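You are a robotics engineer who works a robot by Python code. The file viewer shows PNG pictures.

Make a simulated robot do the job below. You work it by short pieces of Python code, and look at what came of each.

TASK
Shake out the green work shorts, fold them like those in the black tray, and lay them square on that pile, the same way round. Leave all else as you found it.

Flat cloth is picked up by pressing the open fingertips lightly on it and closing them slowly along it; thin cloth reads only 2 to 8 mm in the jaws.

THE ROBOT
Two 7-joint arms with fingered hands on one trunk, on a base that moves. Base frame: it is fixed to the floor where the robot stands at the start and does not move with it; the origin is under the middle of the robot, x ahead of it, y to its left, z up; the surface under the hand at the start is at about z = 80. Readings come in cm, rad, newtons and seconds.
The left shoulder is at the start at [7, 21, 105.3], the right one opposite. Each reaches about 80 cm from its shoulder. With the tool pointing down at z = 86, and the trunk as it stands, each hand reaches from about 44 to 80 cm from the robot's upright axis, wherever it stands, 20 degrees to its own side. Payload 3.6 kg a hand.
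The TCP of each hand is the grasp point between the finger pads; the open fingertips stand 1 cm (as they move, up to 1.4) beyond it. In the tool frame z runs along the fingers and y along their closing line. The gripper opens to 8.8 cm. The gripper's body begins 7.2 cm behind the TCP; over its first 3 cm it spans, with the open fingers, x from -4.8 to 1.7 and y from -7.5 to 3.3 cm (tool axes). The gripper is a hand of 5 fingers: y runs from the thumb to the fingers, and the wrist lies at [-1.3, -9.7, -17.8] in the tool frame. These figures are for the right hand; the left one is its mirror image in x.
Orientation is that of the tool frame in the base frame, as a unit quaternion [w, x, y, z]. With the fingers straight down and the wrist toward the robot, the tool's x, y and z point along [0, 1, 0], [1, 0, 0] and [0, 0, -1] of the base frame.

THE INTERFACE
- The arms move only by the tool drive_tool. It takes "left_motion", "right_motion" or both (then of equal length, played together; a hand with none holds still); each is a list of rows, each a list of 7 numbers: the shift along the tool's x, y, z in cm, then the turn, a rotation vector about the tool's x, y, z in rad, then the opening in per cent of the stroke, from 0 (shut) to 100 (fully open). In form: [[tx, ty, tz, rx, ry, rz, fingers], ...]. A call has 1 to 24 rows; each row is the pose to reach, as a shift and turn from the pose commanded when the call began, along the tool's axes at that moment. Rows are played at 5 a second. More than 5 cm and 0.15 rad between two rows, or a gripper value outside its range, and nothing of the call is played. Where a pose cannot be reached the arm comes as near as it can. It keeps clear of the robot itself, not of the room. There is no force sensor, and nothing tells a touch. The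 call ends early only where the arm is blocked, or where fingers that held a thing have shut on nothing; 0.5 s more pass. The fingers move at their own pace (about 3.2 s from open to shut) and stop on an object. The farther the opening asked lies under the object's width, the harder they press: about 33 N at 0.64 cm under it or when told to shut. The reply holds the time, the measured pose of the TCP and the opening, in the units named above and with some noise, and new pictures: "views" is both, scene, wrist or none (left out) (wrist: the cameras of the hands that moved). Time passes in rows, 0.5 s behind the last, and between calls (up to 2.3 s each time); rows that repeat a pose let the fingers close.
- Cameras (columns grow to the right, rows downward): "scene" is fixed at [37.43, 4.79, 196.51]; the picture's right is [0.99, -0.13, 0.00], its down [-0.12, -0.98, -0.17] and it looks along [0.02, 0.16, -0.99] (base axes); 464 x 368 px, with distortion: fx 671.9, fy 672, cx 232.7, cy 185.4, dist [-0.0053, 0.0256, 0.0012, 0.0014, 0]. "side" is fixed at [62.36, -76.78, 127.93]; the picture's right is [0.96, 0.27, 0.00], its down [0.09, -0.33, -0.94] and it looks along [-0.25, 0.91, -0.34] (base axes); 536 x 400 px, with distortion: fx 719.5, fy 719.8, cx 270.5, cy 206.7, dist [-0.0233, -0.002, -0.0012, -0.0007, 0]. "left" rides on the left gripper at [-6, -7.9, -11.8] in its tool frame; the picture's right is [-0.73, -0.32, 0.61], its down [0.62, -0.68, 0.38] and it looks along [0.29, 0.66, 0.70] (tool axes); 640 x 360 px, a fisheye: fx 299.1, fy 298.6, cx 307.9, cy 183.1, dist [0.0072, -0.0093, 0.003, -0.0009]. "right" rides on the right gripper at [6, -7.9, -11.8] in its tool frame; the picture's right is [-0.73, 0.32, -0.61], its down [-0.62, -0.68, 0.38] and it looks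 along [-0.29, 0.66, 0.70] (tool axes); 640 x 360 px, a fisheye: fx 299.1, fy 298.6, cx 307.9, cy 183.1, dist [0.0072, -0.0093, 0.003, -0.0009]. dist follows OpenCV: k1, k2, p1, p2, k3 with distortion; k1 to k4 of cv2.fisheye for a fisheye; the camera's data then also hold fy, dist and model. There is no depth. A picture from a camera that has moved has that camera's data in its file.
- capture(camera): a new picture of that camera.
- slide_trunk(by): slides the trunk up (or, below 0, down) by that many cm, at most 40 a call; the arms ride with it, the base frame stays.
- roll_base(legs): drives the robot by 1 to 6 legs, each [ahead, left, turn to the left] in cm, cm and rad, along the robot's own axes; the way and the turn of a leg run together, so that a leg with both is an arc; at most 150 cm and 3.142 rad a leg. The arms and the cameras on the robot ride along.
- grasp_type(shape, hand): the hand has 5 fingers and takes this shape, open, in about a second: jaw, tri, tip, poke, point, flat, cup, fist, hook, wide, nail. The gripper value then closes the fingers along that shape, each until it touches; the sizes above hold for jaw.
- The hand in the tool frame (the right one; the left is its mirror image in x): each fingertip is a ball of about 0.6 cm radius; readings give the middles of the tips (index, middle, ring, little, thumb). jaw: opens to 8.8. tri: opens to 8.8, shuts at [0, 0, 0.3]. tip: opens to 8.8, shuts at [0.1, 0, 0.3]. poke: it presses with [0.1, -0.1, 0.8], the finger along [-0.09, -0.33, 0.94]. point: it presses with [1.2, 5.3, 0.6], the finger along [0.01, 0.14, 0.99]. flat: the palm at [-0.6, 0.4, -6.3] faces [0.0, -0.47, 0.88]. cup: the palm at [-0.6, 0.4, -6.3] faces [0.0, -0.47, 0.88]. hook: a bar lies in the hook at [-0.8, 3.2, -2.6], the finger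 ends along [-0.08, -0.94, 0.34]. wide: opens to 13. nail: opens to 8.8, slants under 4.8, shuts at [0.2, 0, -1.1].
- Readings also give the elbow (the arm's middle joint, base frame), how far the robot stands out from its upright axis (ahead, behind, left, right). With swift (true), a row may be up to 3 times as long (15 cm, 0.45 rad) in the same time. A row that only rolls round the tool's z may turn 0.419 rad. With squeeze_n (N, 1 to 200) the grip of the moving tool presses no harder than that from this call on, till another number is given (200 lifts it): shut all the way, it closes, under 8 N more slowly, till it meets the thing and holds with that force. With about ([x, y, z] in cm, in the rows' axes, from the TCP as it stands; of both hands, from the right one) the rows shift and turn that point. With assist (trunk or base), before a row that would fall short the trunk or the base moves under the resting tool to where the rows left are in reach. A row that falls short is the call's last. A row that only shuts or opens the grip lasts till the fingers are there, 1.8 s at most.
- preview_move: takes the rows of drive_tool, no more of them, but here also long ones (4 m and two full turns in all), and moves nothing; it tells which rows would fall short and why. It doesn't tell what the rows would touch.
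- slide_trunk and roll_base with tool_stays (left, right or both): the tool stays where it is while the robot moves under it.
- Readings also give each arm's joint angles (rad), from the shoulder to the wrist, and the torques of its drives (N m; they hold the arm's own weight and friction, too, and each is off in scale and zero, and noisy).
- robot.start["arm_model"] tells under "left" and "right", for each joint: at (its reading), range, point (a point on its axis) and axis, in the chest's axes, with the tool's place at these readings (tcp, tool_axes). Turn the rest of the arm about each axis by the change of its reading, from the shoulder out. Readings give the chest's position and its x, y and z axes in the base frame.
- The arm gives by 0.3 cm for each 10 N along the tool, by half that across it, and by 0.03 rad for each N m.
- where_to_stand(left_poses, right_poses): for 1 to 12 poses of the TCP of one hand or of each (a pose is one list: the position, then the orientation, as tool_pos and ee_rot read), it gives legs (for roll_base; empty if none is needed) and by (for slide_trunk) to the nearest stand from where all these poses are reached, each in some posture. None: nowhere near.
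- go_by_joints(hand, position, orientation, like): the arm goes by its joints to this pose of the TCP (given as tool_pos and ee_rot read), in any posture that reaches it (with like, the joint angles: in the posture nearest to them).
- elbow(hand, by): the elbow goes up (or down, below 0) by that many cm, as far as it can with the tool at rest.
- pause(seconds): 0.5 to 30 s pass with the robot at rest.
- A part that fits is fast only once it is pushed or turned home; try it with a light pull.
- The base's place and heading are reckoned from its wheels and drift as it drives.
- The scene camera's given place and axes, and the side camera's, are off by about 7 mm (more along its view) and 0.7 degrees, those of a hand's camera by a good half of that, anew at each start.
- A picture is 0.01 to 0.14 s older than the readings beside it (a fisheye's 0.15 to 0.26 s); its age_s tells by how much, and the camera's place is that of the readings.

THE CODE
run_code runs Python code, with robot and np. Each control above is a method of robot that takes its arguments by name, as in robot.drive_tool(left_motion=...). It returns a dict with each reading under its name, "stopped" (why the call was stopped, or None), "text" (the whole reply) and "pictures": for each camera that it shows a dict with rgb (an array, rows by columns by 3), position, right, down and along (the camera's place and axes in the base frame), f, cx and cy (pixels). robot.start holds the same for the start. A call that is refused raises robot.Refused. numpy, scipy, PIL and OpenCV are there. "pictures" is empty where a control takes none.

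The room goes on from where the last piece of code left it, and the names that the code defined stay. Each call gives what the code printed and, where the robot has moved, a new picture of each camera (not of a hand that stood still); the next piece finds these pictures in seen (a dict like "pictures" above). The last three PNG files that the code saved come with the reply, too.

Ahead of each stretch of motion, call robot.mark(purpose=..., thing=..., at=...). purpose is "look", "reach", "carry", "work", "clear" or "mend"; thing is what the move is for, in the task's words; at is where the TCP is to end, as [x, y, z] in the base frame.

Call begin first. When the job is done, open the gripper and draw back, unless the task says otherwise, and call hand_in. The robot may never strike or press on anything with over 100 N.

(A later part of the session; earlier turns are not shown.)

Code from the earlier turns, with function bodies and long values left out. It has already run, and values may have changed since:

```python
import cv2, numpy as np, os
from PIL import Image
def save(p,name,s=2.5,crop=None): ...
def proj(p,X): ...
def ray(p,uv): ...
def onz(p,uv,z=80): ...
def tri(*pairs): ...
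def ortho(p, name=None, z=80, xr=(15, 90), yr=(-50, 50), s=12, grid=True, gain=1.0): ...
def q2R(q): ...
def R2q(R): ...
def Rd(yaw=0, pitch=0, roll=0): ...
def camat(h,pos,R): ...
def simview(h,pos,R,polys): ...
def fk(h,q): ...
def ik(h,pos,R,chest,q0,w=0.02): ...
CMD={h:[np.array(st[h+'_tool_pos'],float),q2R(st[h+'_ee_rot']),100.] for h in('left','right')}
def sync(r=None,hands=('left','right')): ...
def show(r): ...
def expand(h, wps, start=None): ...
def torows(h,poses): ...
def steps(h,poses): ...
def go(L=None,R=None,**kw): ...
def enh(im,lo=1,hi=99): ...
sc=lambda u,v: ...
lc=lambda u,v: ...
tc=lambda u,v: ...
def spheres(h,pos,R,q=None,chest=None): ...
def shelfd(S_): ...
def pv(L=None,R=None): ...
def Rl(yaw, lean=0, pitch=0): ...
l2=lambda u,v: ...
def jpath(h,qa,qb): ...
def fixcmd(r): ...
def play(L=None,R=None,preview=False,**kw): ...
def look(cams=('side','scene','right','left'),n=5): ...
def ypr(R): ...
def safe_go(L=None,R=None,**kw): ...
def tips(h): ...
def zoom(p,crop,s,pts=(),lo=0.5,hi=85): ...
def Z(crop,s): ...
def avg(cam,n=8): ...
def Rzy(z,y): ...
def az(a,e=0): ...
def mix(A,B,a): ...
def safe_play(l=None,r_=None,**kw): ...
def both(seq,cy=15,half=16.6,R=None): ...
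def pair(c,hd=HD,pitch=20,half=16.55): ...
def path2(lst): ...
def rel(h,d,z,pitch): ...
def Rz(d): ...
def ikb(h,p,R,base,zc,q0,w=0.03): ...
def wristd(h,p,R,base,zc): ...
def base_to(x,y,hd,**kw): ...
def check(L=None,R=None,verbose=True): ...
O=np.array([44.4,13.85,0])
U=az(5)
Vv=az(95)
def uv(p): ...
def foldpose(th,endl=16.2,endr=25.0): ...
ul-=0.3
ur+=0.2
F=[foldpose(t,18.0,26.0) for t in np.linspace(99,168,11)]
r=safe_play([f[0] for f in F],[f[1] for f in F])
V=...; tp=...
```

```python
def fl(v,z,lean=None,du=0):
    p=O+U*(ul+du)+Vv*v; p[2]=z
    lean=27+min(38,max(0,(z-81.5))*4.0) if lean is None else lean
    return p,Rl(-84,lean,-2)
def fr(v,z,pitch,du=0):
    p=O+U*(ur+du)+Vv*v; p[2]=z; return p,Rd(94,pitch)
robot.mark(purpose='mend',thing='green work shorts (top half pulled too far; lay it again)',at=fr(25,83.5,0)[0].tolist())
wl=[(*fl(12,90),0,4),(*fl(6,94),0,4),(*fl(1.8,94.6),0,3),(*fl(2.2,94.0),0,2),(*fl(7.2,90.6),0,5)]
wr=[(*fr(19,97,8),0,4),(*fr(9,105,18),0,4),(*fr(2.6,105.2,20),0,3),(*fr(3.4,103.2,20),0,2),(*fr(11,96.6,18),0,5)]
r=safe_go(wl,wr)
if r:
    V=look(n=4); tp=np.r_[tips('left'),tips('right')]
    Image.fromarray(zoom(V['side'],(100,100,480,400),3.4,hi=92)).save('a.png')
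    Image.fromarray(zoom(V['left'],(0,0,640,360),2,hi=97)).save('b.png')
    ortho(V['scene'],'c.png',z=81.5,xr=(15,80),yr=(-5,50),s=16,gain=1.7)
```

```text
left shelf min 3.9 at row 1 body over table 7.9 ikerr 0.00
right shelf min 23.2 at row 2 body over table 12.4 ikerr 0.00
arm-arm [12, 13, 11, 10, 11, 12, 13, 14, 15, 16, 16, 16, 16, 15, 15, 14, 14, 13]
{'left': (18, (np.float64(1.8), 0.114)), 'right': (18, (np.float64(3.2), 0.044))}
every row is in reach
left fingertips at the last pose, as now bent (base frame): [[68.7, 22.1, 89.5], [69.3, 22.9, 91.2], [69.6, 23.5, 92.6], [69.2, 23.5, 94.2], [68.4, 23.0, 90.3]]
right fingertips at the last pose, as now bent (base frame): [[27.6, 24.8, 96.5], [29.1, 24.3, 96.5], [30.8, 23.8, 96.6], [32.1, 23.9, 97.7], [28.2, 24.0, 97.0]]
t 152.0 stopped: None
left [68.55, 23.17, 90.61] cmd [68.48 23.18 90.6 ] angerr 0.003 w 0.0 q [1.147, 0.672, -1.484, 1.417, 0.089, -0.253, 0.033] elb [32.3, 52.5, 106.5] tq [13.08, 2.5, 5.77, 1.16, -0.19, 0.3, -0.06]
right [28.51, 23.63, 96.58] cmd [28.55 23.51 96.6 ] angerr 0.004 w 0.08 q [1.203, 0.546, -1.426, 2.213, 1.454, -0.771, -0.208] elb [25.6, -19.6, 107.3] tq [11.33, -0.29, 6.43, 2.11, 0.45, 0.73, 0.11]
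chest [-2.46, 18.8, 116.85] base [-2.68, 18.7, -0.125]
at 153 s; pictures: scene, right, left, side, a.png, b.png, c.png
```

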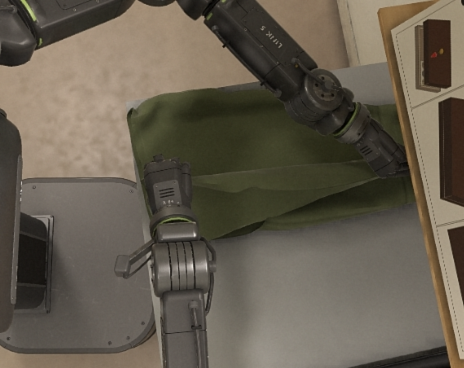

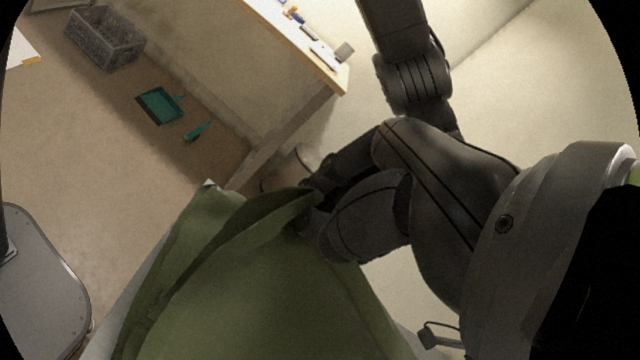

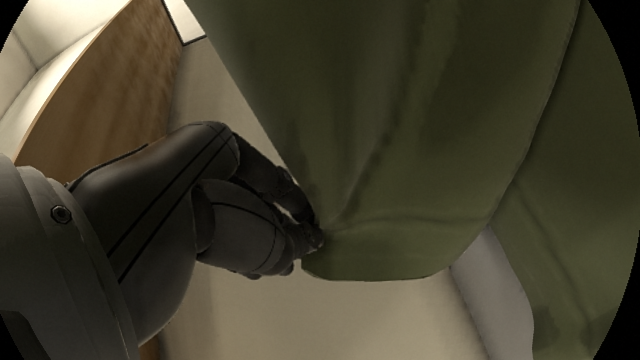

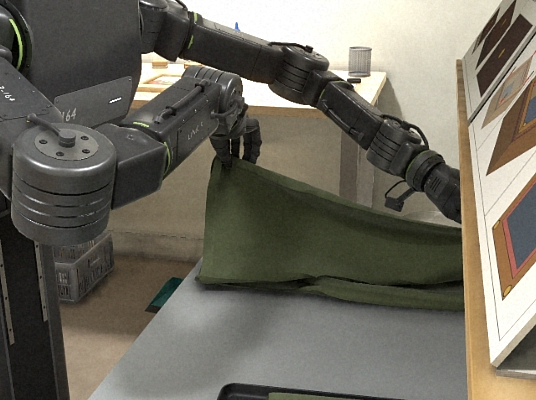

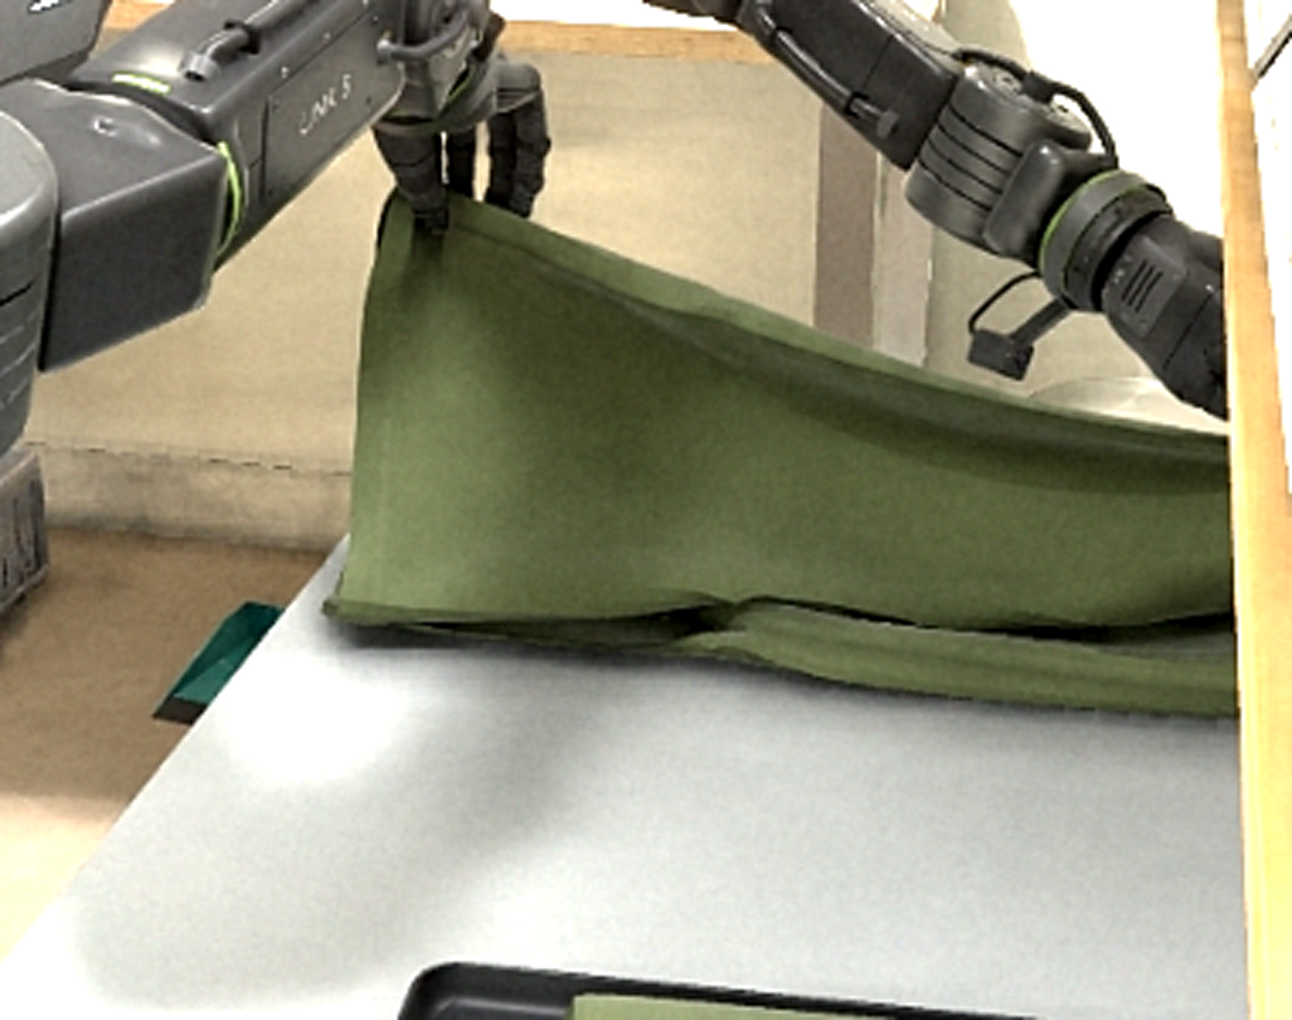

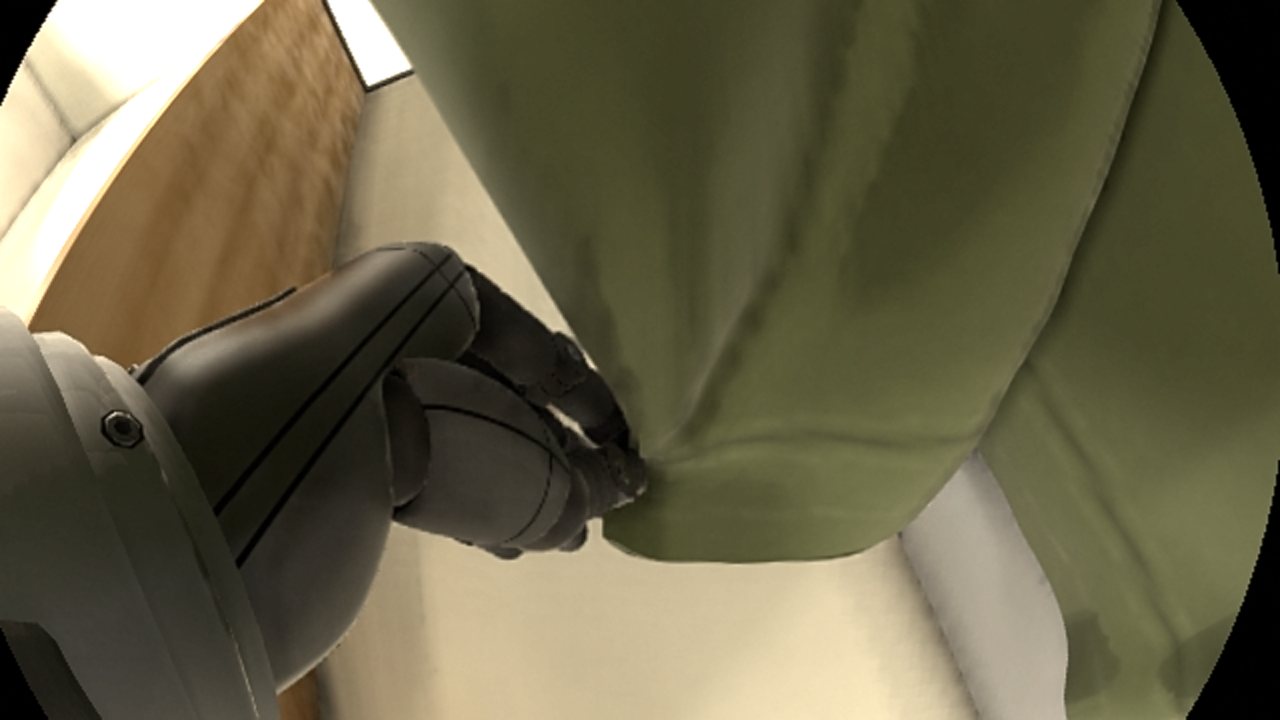

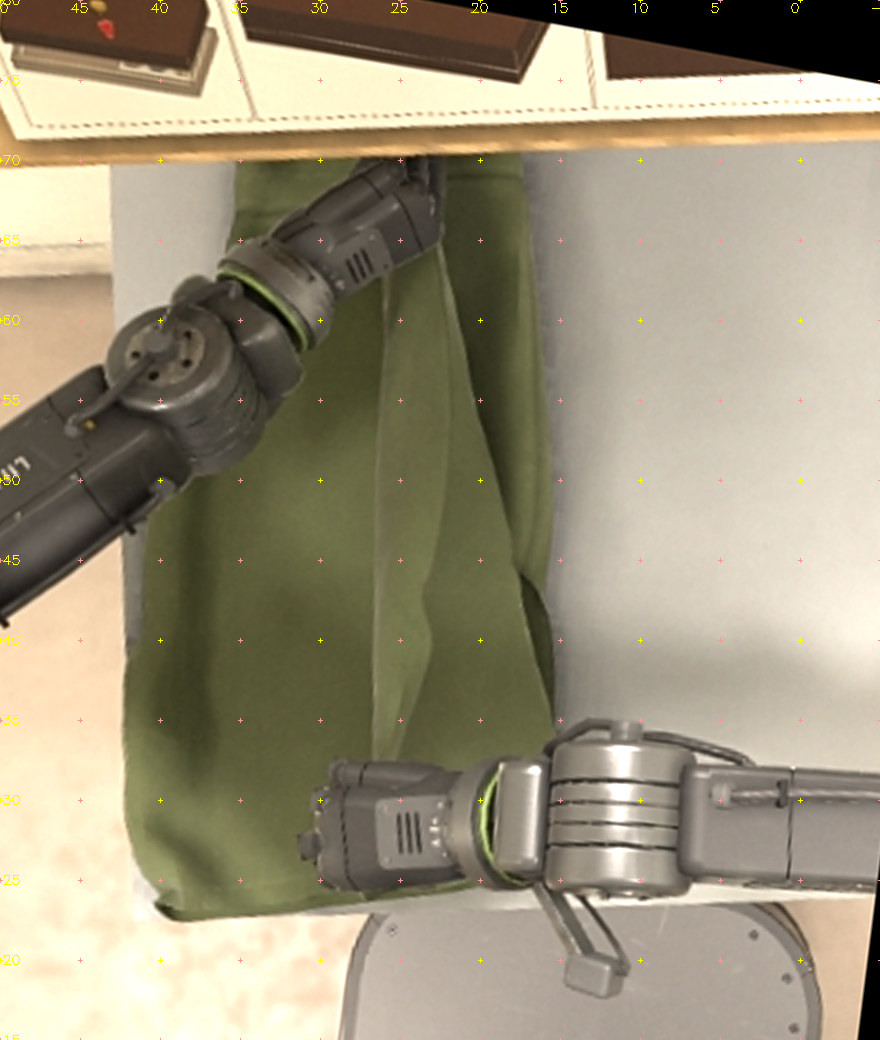

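```python
robot.mark(purpose='work',thing='green work shorts (fold lengthwise)',at=fr(25,83.5,0)[0].tolist())
wl=[(*fl(12.2,86.4),0,5),(*fl(16.2,83.2),0,5)]
wr=[(*fr(18.3,90,12),0,5),(*fr(25.0,83.8,-2),0,5)]
r=safe_go(wl,wr)
if r:
    V=look(n=4); tp=np.r_[tips('left'),tips('right')]
    Image.fromarray(zoom(V['right'],(0,60,500,360),2.6,hi=92)).save('a.png')
    Image.fromarray(zoom(V['left'],(0,0,640,360),2,hi=97)).save('b.png')
    ortho(V['scene'],'c.png',z=81.5,xr=(15,80),yr=(-5,50),s=16,gain=1.7)
```

```text
left shelf min 5.3 at row 9 body over table 4.7 ikerr 0.00
right shelf min 24.9 at row 1 body over table 5.7 ikerr 0.00
arm-arm [13, 13, 13, 14, 15, 15, 16, 15, 13, 12]
{'left': (10, (np.float64(1.31), 0.059)), 'right': (10, (np.float64(1.97), 0.049))}
every row is in reach
left fingertips at the last pose, as now bent (base frame): [[67.8, 30.9, 82.4], [68.9, 32.0, 83.5], [69.7, 32.5, 84.5], [70.1, 32.5, 86.0], [67.8, 31.8, 83.2]]
right fingertips at the last pose, as now bent (base frame): [[26.4, 38.6, 83.3], [27.9, 38.2, 83.5], [29.6, 37.7, 83.8], [30.9, 38.1, 84.8], [27.0, 38.0, 84.0]]
t 155.5 stopped: None
left [67.8, 32.17, 83.18] cmd [67.69 32.15 83.2 ] angerr 0.004 w 0.0 q [1.669, 0.492, -2.564, 1.094, 0.654, 0.323, 0.468] elb [36.0, 48.3, 117.1] tq [14.56, -0.07, 3.37, -2.96, 0.19, 0.3, 0.03]
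right [27.37, 37.58, 83.77] cmd [27.33 37.45 83.8 ] angerr 0.003 w 0.08 q [1.08, -0.087, -1.635, 1.677, 1.077, -0.991, 0.005] elb [28.6, -0.8, 102.4] tq [9.51, -2.51, 6.76, 2.89, 0.28, 0.74, 0.13]
chest [-2.45, 18.87, 116.81] base [-2.68, 18.7, -0.125]
at 156 s; pictures: scene, right, left, side, a.png, b.png, c.png
```

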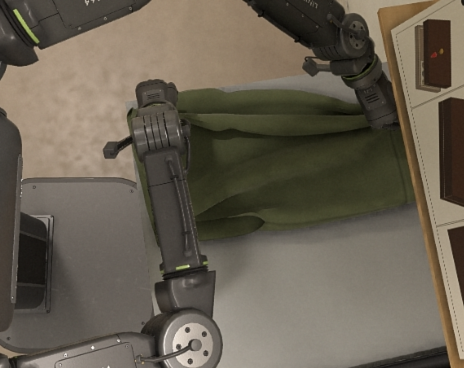

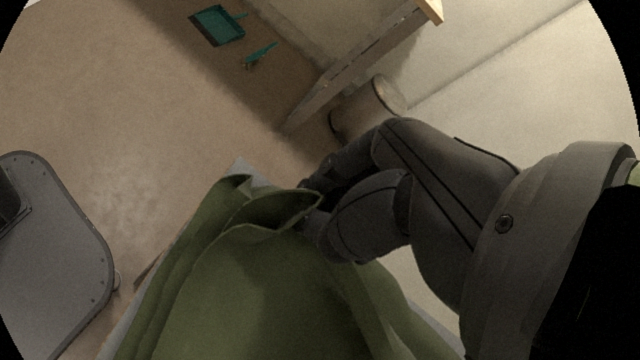

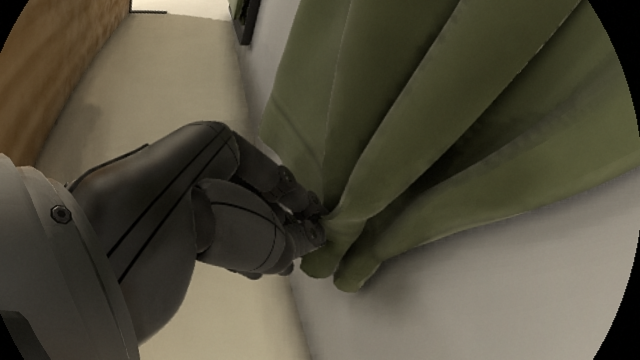

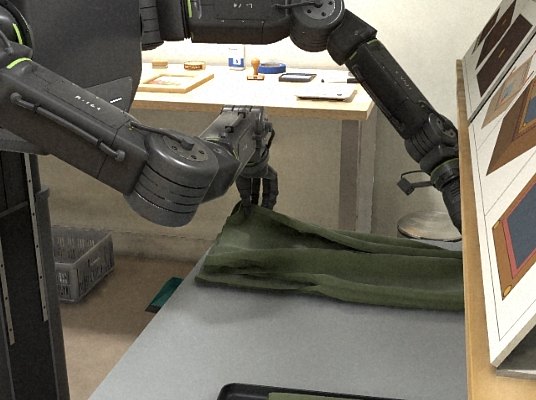

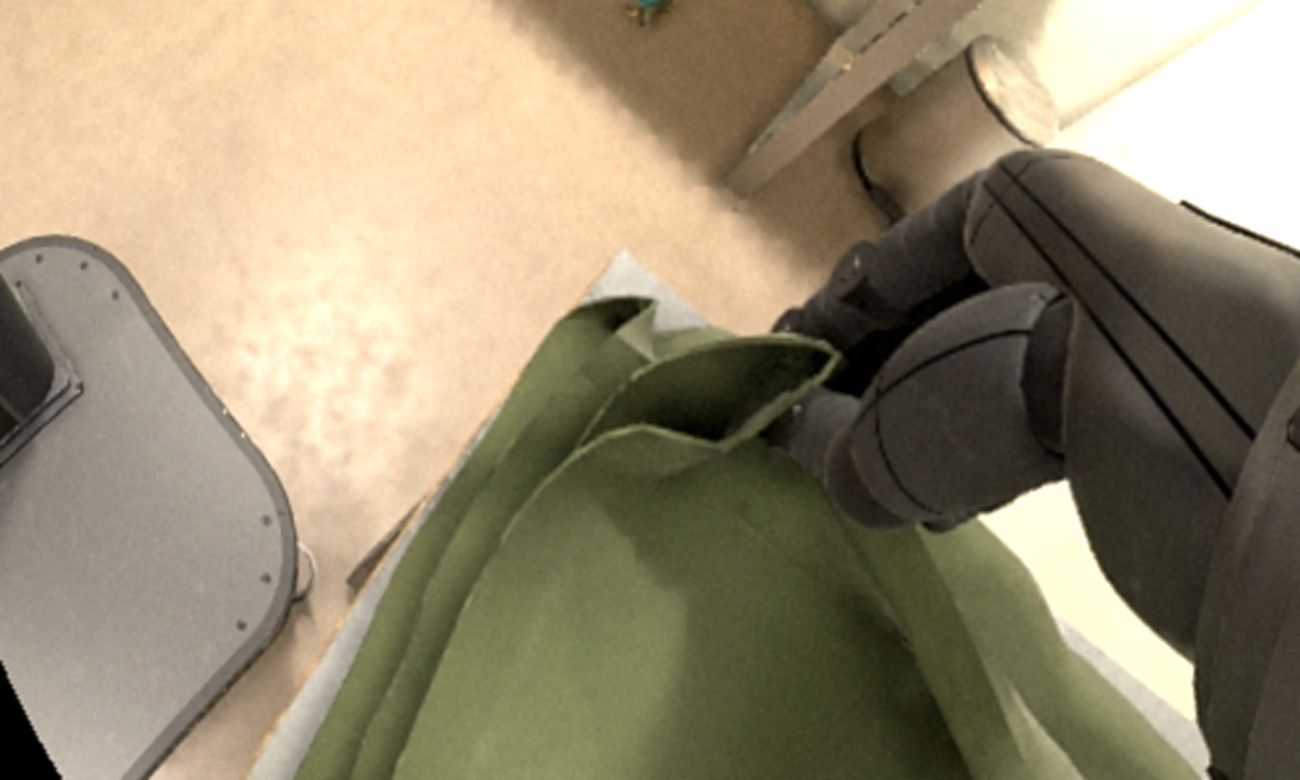

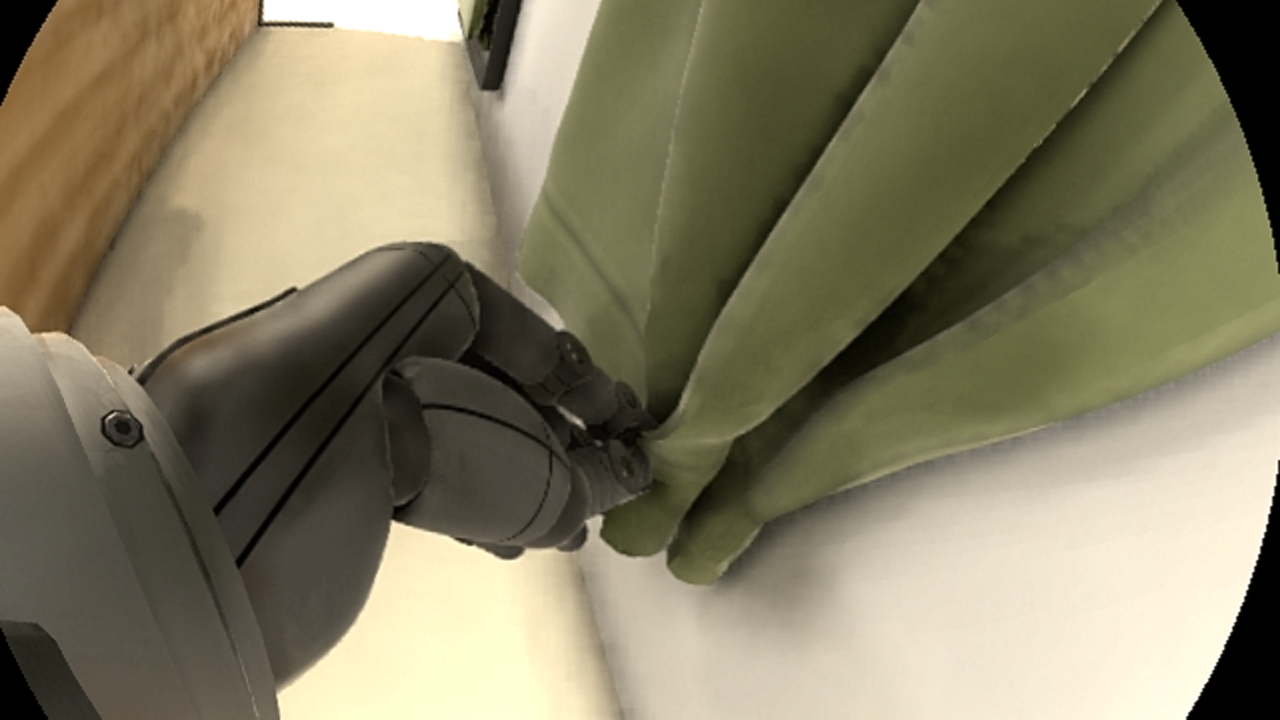

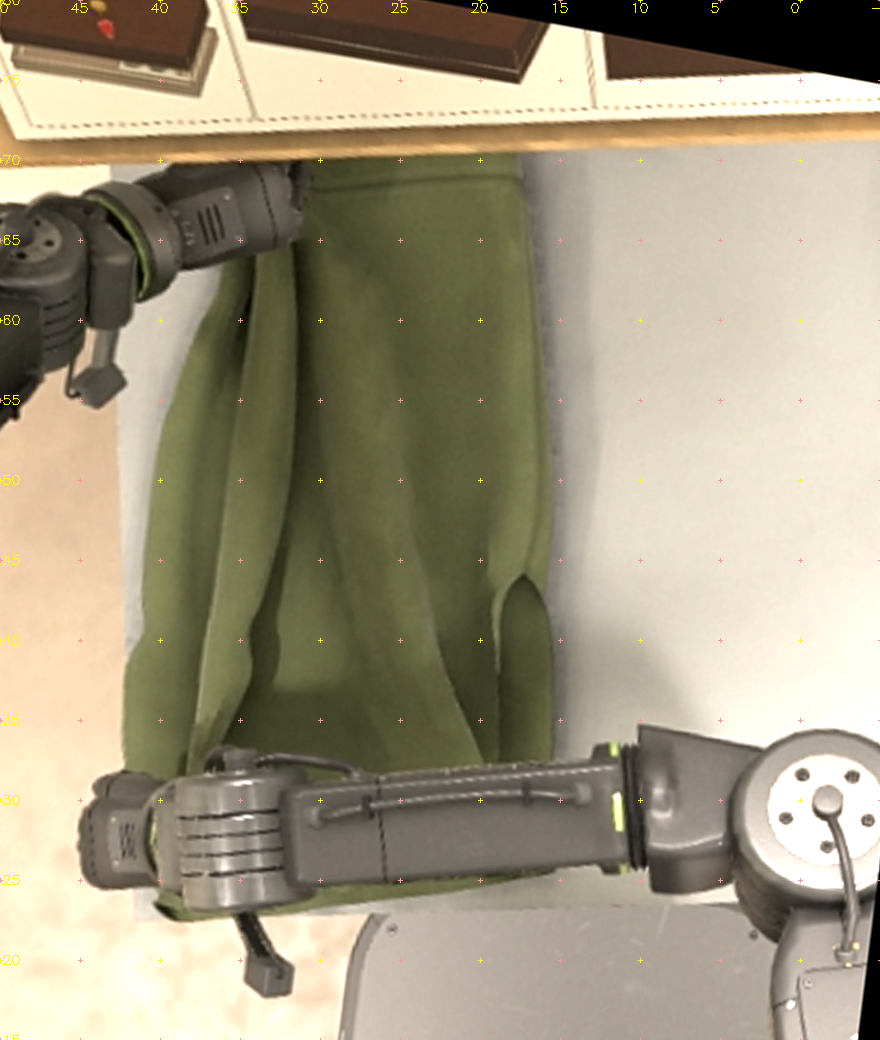

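```python
robot.mark(purpose='clear',thing='green work shorts (let go of the side seam)',at=[27,40,90])
wl=[(*fl(17.4,82.9),0,2),(*fl(19.0,82.9),30,4),(*fl(23,82.9),45,5),(*fl(24,86.5,40,-4),55,4)]
wr=[(*fr(25.5,83.4,-4),0,2),(*fr(27,83.3,-4),30,4),(*fr(31,83.3,0),45,5),(*fr(29,90,0),55,4)]
r=safe_go(wl,wr)
if r:
    V=look(n=4); tp=np.r_[tips('left'),tips('right')]
    Image.fromarray(zoom(V['side'],(160,170,480,330),4,hi=92)).save('a.png')
    Image.fromarray(zoom(V['left'],(0,0,640,360),2,hi=97)).save('b.png')
    ortho(V['scene'],'c.png',z=81.5,xr=(15,80),yr=(-5,50),s=16,gain=1.7)
```

```text
left shelf min 5.3 at row 1 body over table 4.5 ikerr 0.00
right shelf min 25.6 at row 15 body over table 5.0 ikerr 0.00
arm-arm [11, 11, 11, 11, 10, 10, 10, 10, 10, 10, 10, 10, 10, 11, 11]
{'left': (15, (np.float64(1.37), 0.032)), 'right': (15, (np.float64(1.75), 0.017))}
every row is in reach
left fingertips at the last pose, as now bent (base frame): [[63.1, 38.5, 85.6], [64.2, 39.3, 86.8], [64.8, 39.9, 87.9], [65.1, 39.9, 89.5], [63.1, 39.3, 86.4]]
right fingertips at the last pose, as now bent (base frame): [[26.1, 42.6, 89.5], [27.5, 42.2, 89.7], [29.2, 41.7, 90.0], [30.5, 42.1, 91.0], [26.6, 42.0, 90.2]]
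t 159.0 stopped: None
left [63.1, 39.65, 86.46] cmd [63.03 39.57 86.5 ] angerr 0.007 w 4.7 q [1.669, 0.935, -2.272, 1.457, 0.005, 0.166, 0.688] elb [29.6, 59.4, 117.0] tq [11.94, -0.19, 5.2, -1.14, 0.17, 0.08, -0.02]
right [26.92, 41.56, 89.99] cmd [26.98 41.44 90.  ] angerr 0.007 w 4.72 q [1.121, -0.209, -1.517, 1.641, 1.112, -1.098, 0.035] elb [28.9, 2.9, 104.2] tq [10.44, -2.64, 6.66, 2.88, 0.3, 0.64, 0.09]
chest [-2.52, 18.96, 116.89] base [-2.68, 18.7, -0.125]
at 159 s; pictures: scene, right, left, side, a.png, b.png, c.png
```

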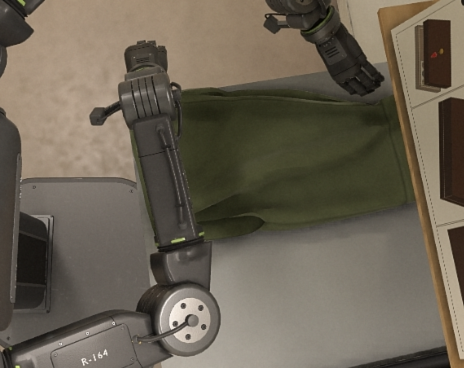

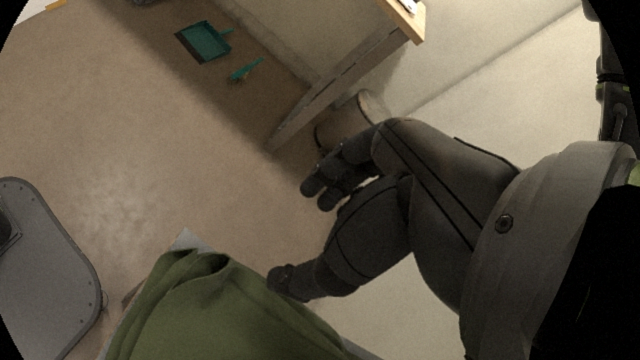

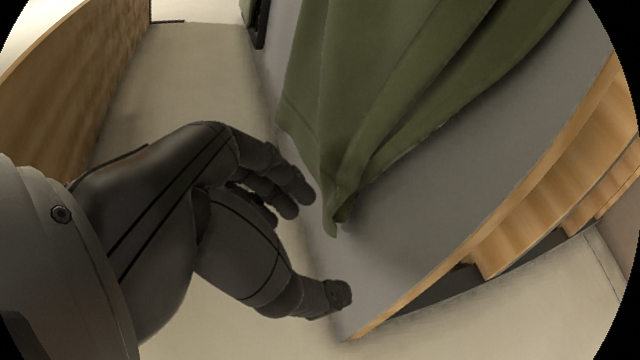

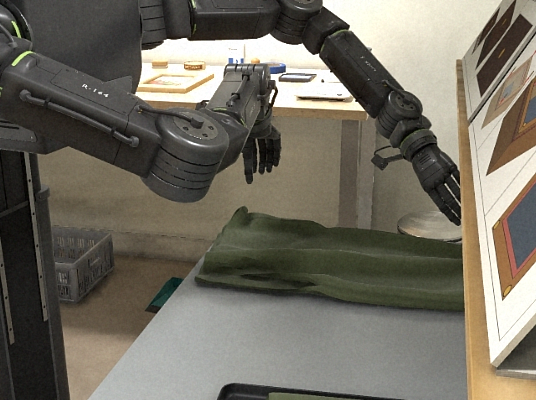

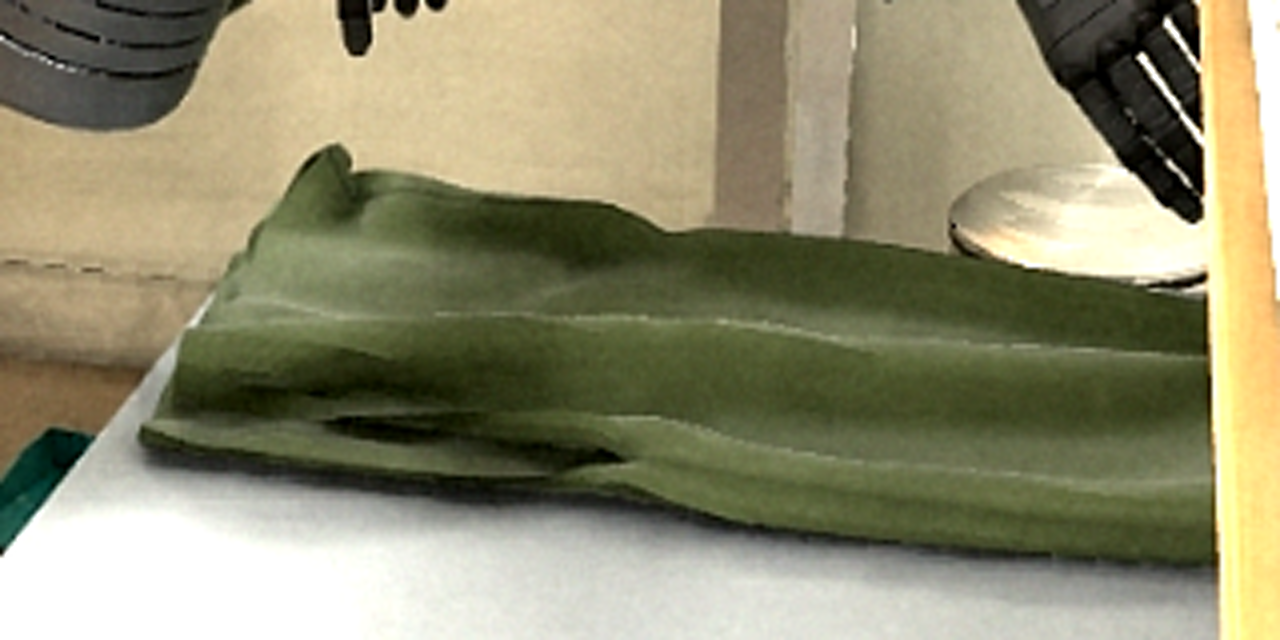

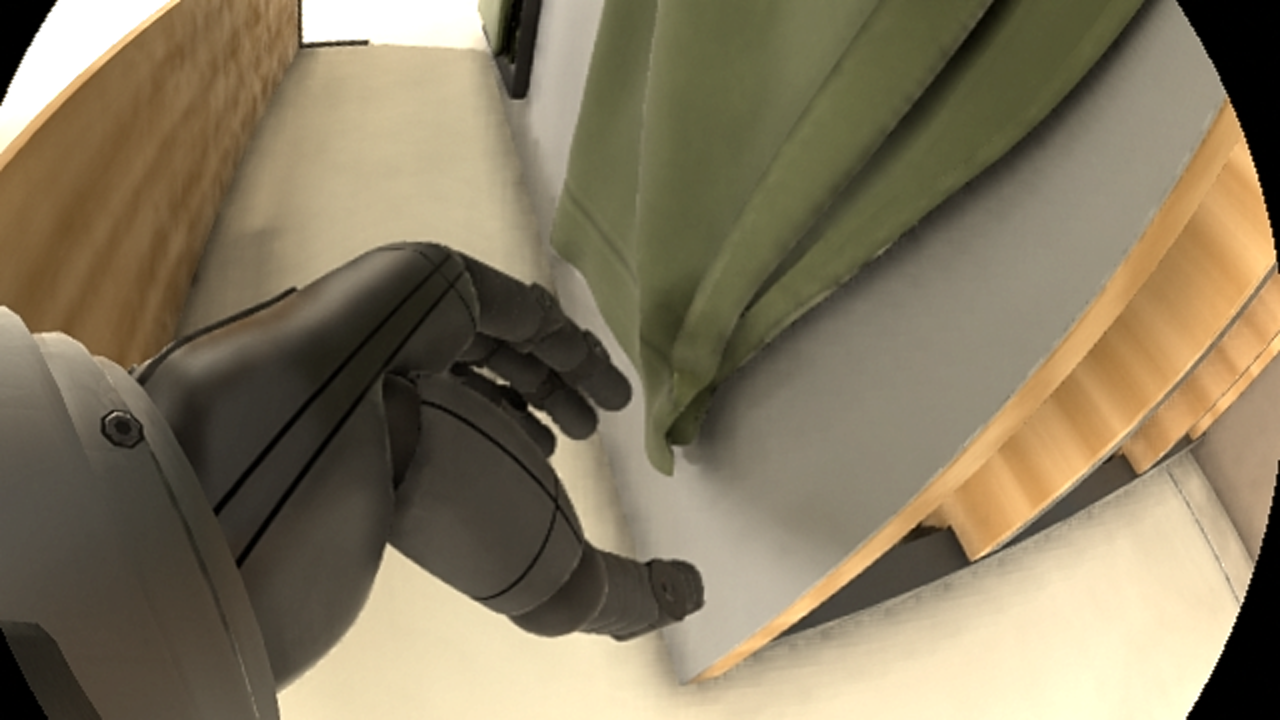

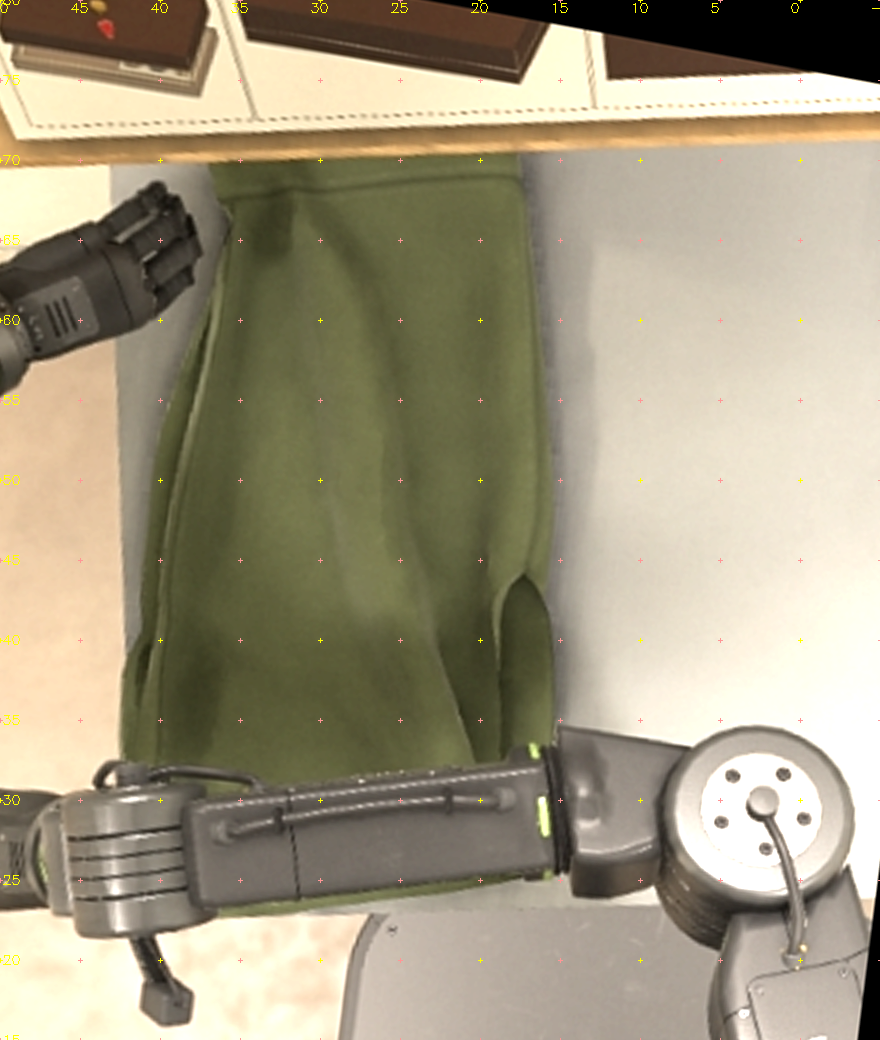

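```python
def height_on_y(p,uv,y):
    d=ray(p,uv); return (p['position']+d*(y-p['position'][1])/d[1]).round(1)
zd=Z((160,170),4)
for n,uv_,y in[('ridge x~50',(900,340),27.5),('ridge x~40',(600,318),24),('ridge hem',(190,328),21.5),('bead top',(900,468),17.5),('fold foot',(900,548),15.8),('top inner edge',(450,418),18.7),('low inner edge',(300,455),15.4),('side edge',(850,238),39),('hem corner',(335,147),39)]:
    print(n,height_on_y(V['side'],zd(*uv_),y))
print(onz(V['side'],(229,224),80),'table corner should be 22.5,42')
```

```text
ridge x~50 [53.  27.5 83.7]
ridge x~40 [41.8 24.  84.8]
ridge hem [25.9 21.5 83.5]
bead top [54.2 17.5 83. ]
fold foot [54.5 15.8 80.7]
top inner edge [37.2 18.7 82.3]
low inner edge [32.3 15.4 81.7]
side edge [49.5 39.  83.3]
hem corner [26.5 39.  85.2]
[22.44507389 42.88457025 80.        ] table corner should be 22.5,42
at 159 s; pictures: none, as the robot has not moved
```

```python
RsL=Rd(-85,-9); RsR=Rd(95,-9)
robot.mark(purpose='work',thing='green work shorts (smooth the top half)',at=[32.5,15.5,83.3])
wl=[((52,38,86.5),Rl(-85,10,-5),45,4),((48.5,35.5,85.5),RsL,40,2),((48.6,34.8,83.3),RsL,40,2),((49.7,21.5,83.3),RsL,40,8),((48,21,88),RsL,40,3)]
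wr=[((30,33,88),Rd(95,-5),45,4),((31.3,29,85.5),RsR,40,2),((31.4,28.3,83.1),RsR,40,2),((32.4,16,83.1),RsR,40,8),((32,10,89),RsR,40,3)]
r=safe_go(wl,wr)
if r:
    V=look(n=4); tp=np.r_[tips('left'),tips('right')]
    Image.fromarray(zoom(V['side'],(160,170,480,330),4,hi=92)).save('a.png')
    Image.fromarray(zoom(V['right'],(0,0,640,360),2,hi=97)).save('b.png')
    ortho(V['scene'],'c.png',z=81.8,xr=(15,80),yr=(-5,50),s=16,gain=1.7)
```

```text
left shelf min 6.3 at row 18 body over table 4.6 ikerr 0.00
right shelf min 21.9 at row 18 body over table 4.4 ikerr 0.00
arm-arm [13, 12, 11, 10, 10, 10, 10, 10, 10, 10, 9, 9, 9, 9, 9, 9, 10, 10, 10]
{'left': (19, (np.float64(2.78), 0.133)), 'right': (19, (np.float64(2.81), 0.035))}
every row is in reach
left fingertips at the last pose, as now bent (base frame): [[47.8, 18.1, 87.2], [49.2, 18.2, 87.2], [50.6, 18.2, 87.5], [51.9, 18.0, 88.5], [47.9, 24.1, 88.2]]
right fingertips at the last pose, as now bent (base frame): [[31.2, 13.0, 88.3], [32.6, 13.1, 88.3], [34.1, 13.3, 88.6], [35.2, 13.8, 89.5], [32.2, 7.0, 89.3]]
t 163.7 stopped: None
left [48.05, 20.96, 87.96] cmd [48. 21. 88.] angerr 0.003 w 3.62 q [1.826, 0.552, -2.248, 1.688, -1.089, 0.571, 2.573] elb [35.2, 49.4, 122.0] tq [12.91, -0.58, 5.68, -1.3, 0.11, -0.26, -0.09]
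right [31.95, 10.05, 89.03] cmd [32. 10. 89.] angerr 0.002 w 3.64 q [1.192, 0.712, -1.454, 2.142, 1.449, -1.159, -0.415] elb [22.5, -23.6, 108.0] tq [10.76, 0.63, 6.26, 1.31, 0.49, 0.46, 0.04]
chest [-2.5, 18.71, 116.9] base [-2.68, 18.7, -0.125]
at 164 s; pictures: scene, right, left, side, a.png, b.png, c.png
```

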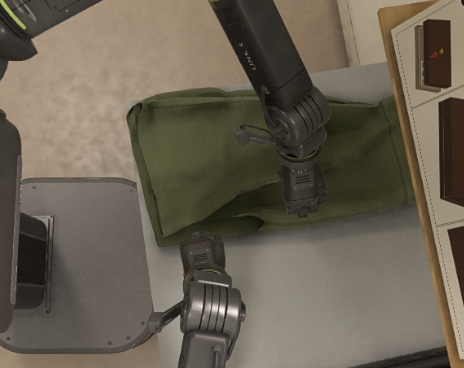

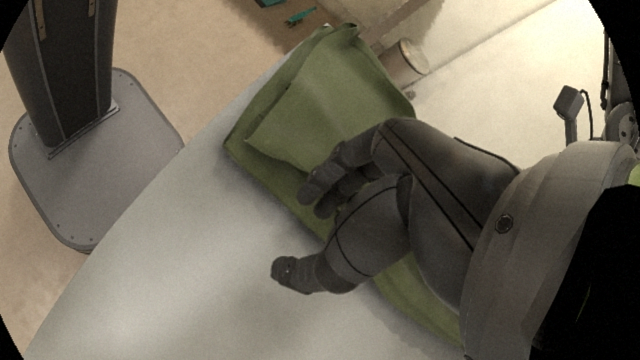

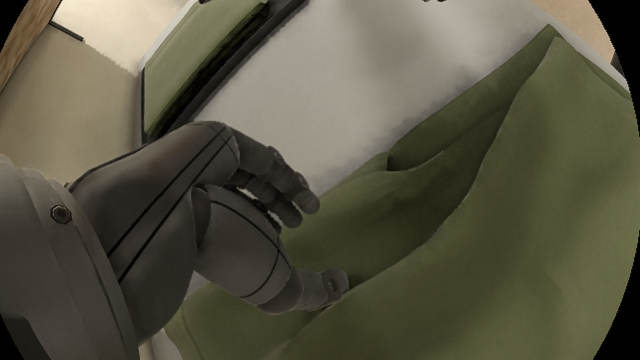

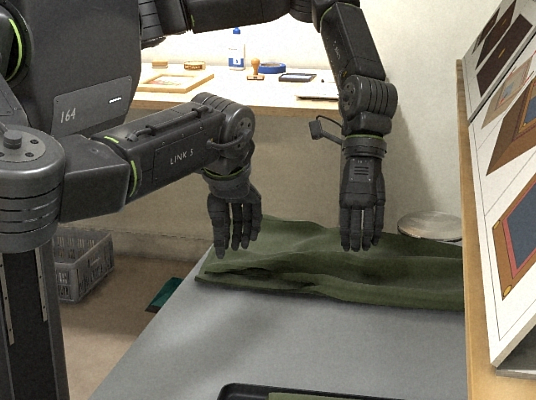

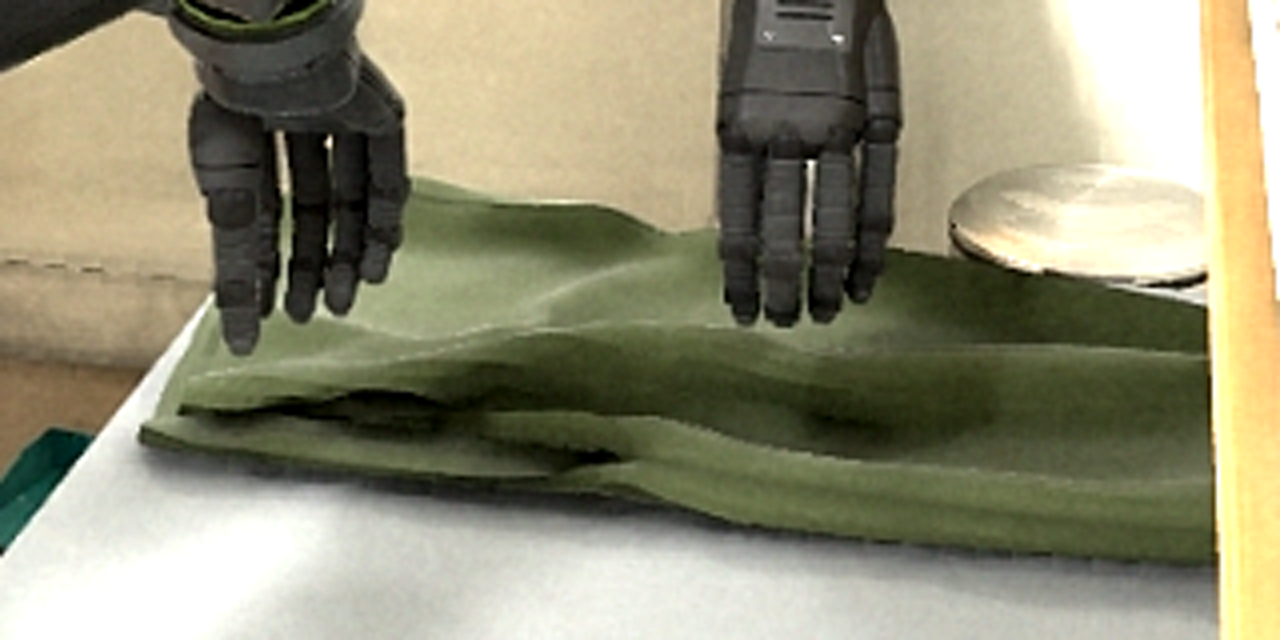

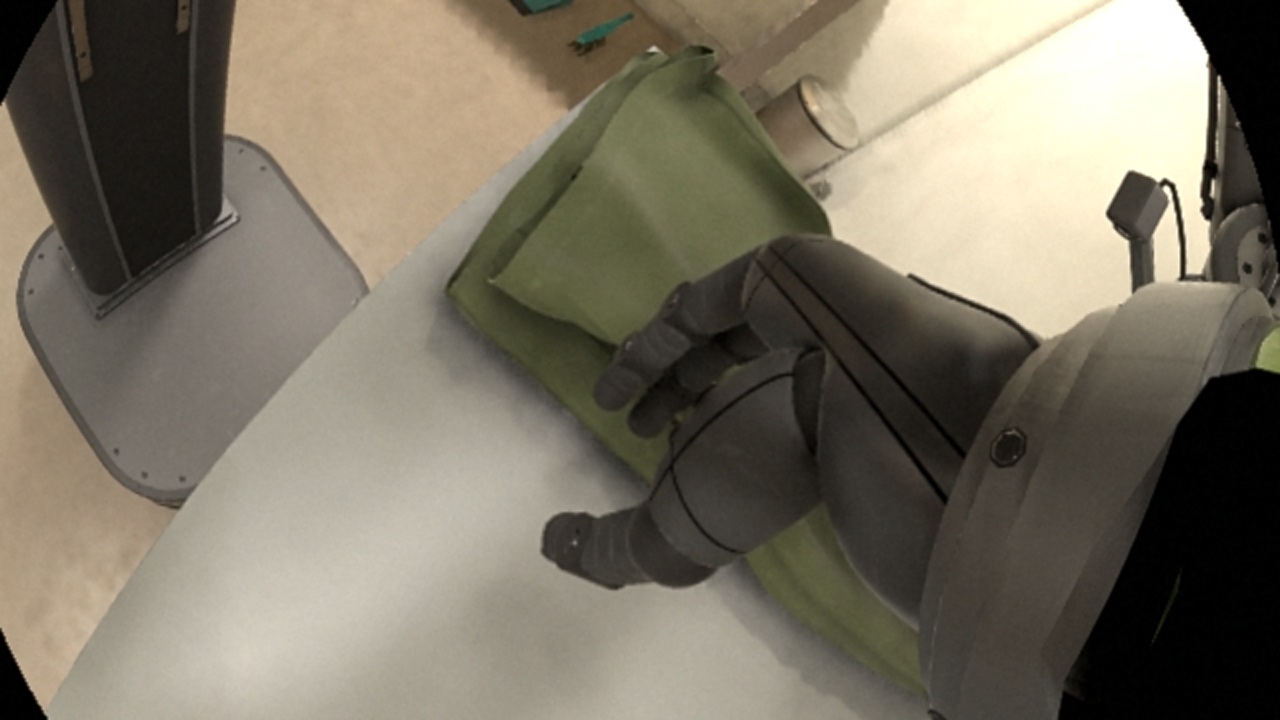

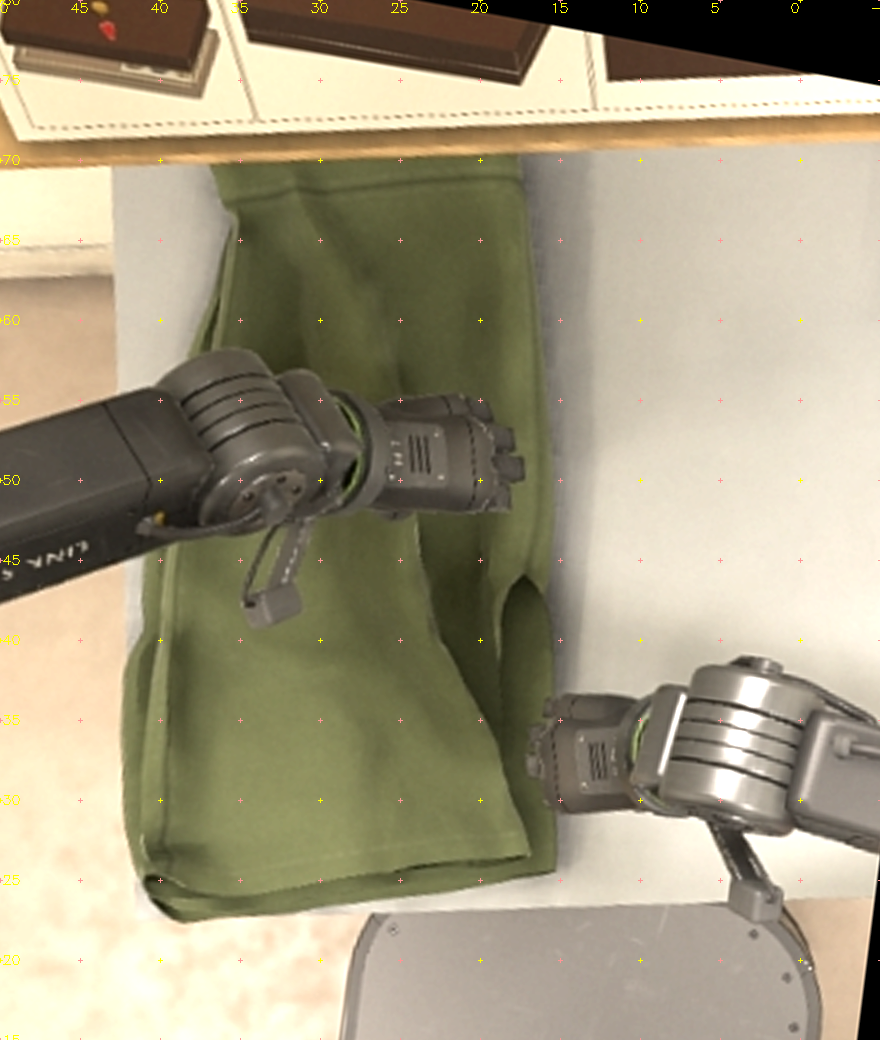

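```python
Rn=Rd(95,3)
robot.mark(purpose='mend',thing='green work shorts (draw the top leg\'s inner edge onto the lower one)',at=[39,19,82.3])
wl=[((42,32,91),Rd(-70,0),50,5),((36,42,92),Rd(-50,5),60,5)]
wr=[((37,16,87),Rn,38,4),((39,18.9,85),Rn,38,3),((39,18.9,82.35),Rn,38,3)]
r=safe_go(wl,wr)
if r:
    V=look(('right','side','left'),n=4); tp=np.r_[tips('left'),tips('right')]; print(tp[5:].round(2))
    Image.fromarray(zoom(V['side'],(200,220,380,320),7,tp,hi=92)).save('a.png')
    Image.fromarray(zoom(V['right'],(130,60,460,360),3.6,tp,hi=80)).save('b.png')
```

```text
left shelf min 8.1 at row 1 body over table 10.1 ikerr 0.03
right shelf min 15.5 at row 7 body over table 4.6 ikerr 0.00
arm-arm [8, 7, 5, 4, 5, 5, 7, 9, 12, 14]
{'left': (10, (np.float64(2.58), 0.072)), 'right': (10, (np.float64(2.02), 0.052))}
every row is in reach
left fingertips at the last pose, as now bent (base frame): [[37.2, 39.9, 91.8], [38.2, 40.8, 91.8], [39.4, 41.7, 92.1], [40.4, 42.4, 93.1], [34.5, 43.8, 91.5]]
right fingertips at the last pose, as now bent (base frame): [[38.3, 21.3, 82.2], [39.6, 21.5, 82.2], [41.0, 21.6, 82.5], [42.3, 21.9, 83.5], [39.2, 16.5, 82.1]]
t 167.1 stopped: None
left [36.06, 42.03, 91.89] cmd [36. 42. 92.] angerr 0.004 w 5.14 q [1.785, 1.77, -2.091, 2.396, -1.742, 0.665, 3.007] elb [7.4, 69.5, 114.7] tq [2.49, -1.7, 4.47, 1.23, 0.07, -0.5, 0.0]
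right [38.99, 18.99, 82.38] cmd [39.   18.9  82.35] angerr 0.003 w 3.44 q [1.052, 0.428, -1.452, 1.663, 1.532, -0.942, -0.721] elb [25.5, -16.2, 102.8] tq [12.83, 0.38, 6.69, 2.63, 0.5, 0.46, 0.1]
chest [-2.59, 18.87, 116.9] base [-2.68, 18.7, -0.125]
[[38.28 21.24 82.16]
 [39.71 21.35 82.2 ]
 [41.11 21.51 82.51]
 [42.38 21.75 83.43]
 [39.22 16.7  82.03]]
at 167 s; pictures: scene, right, left, side, a.png, b.png
```

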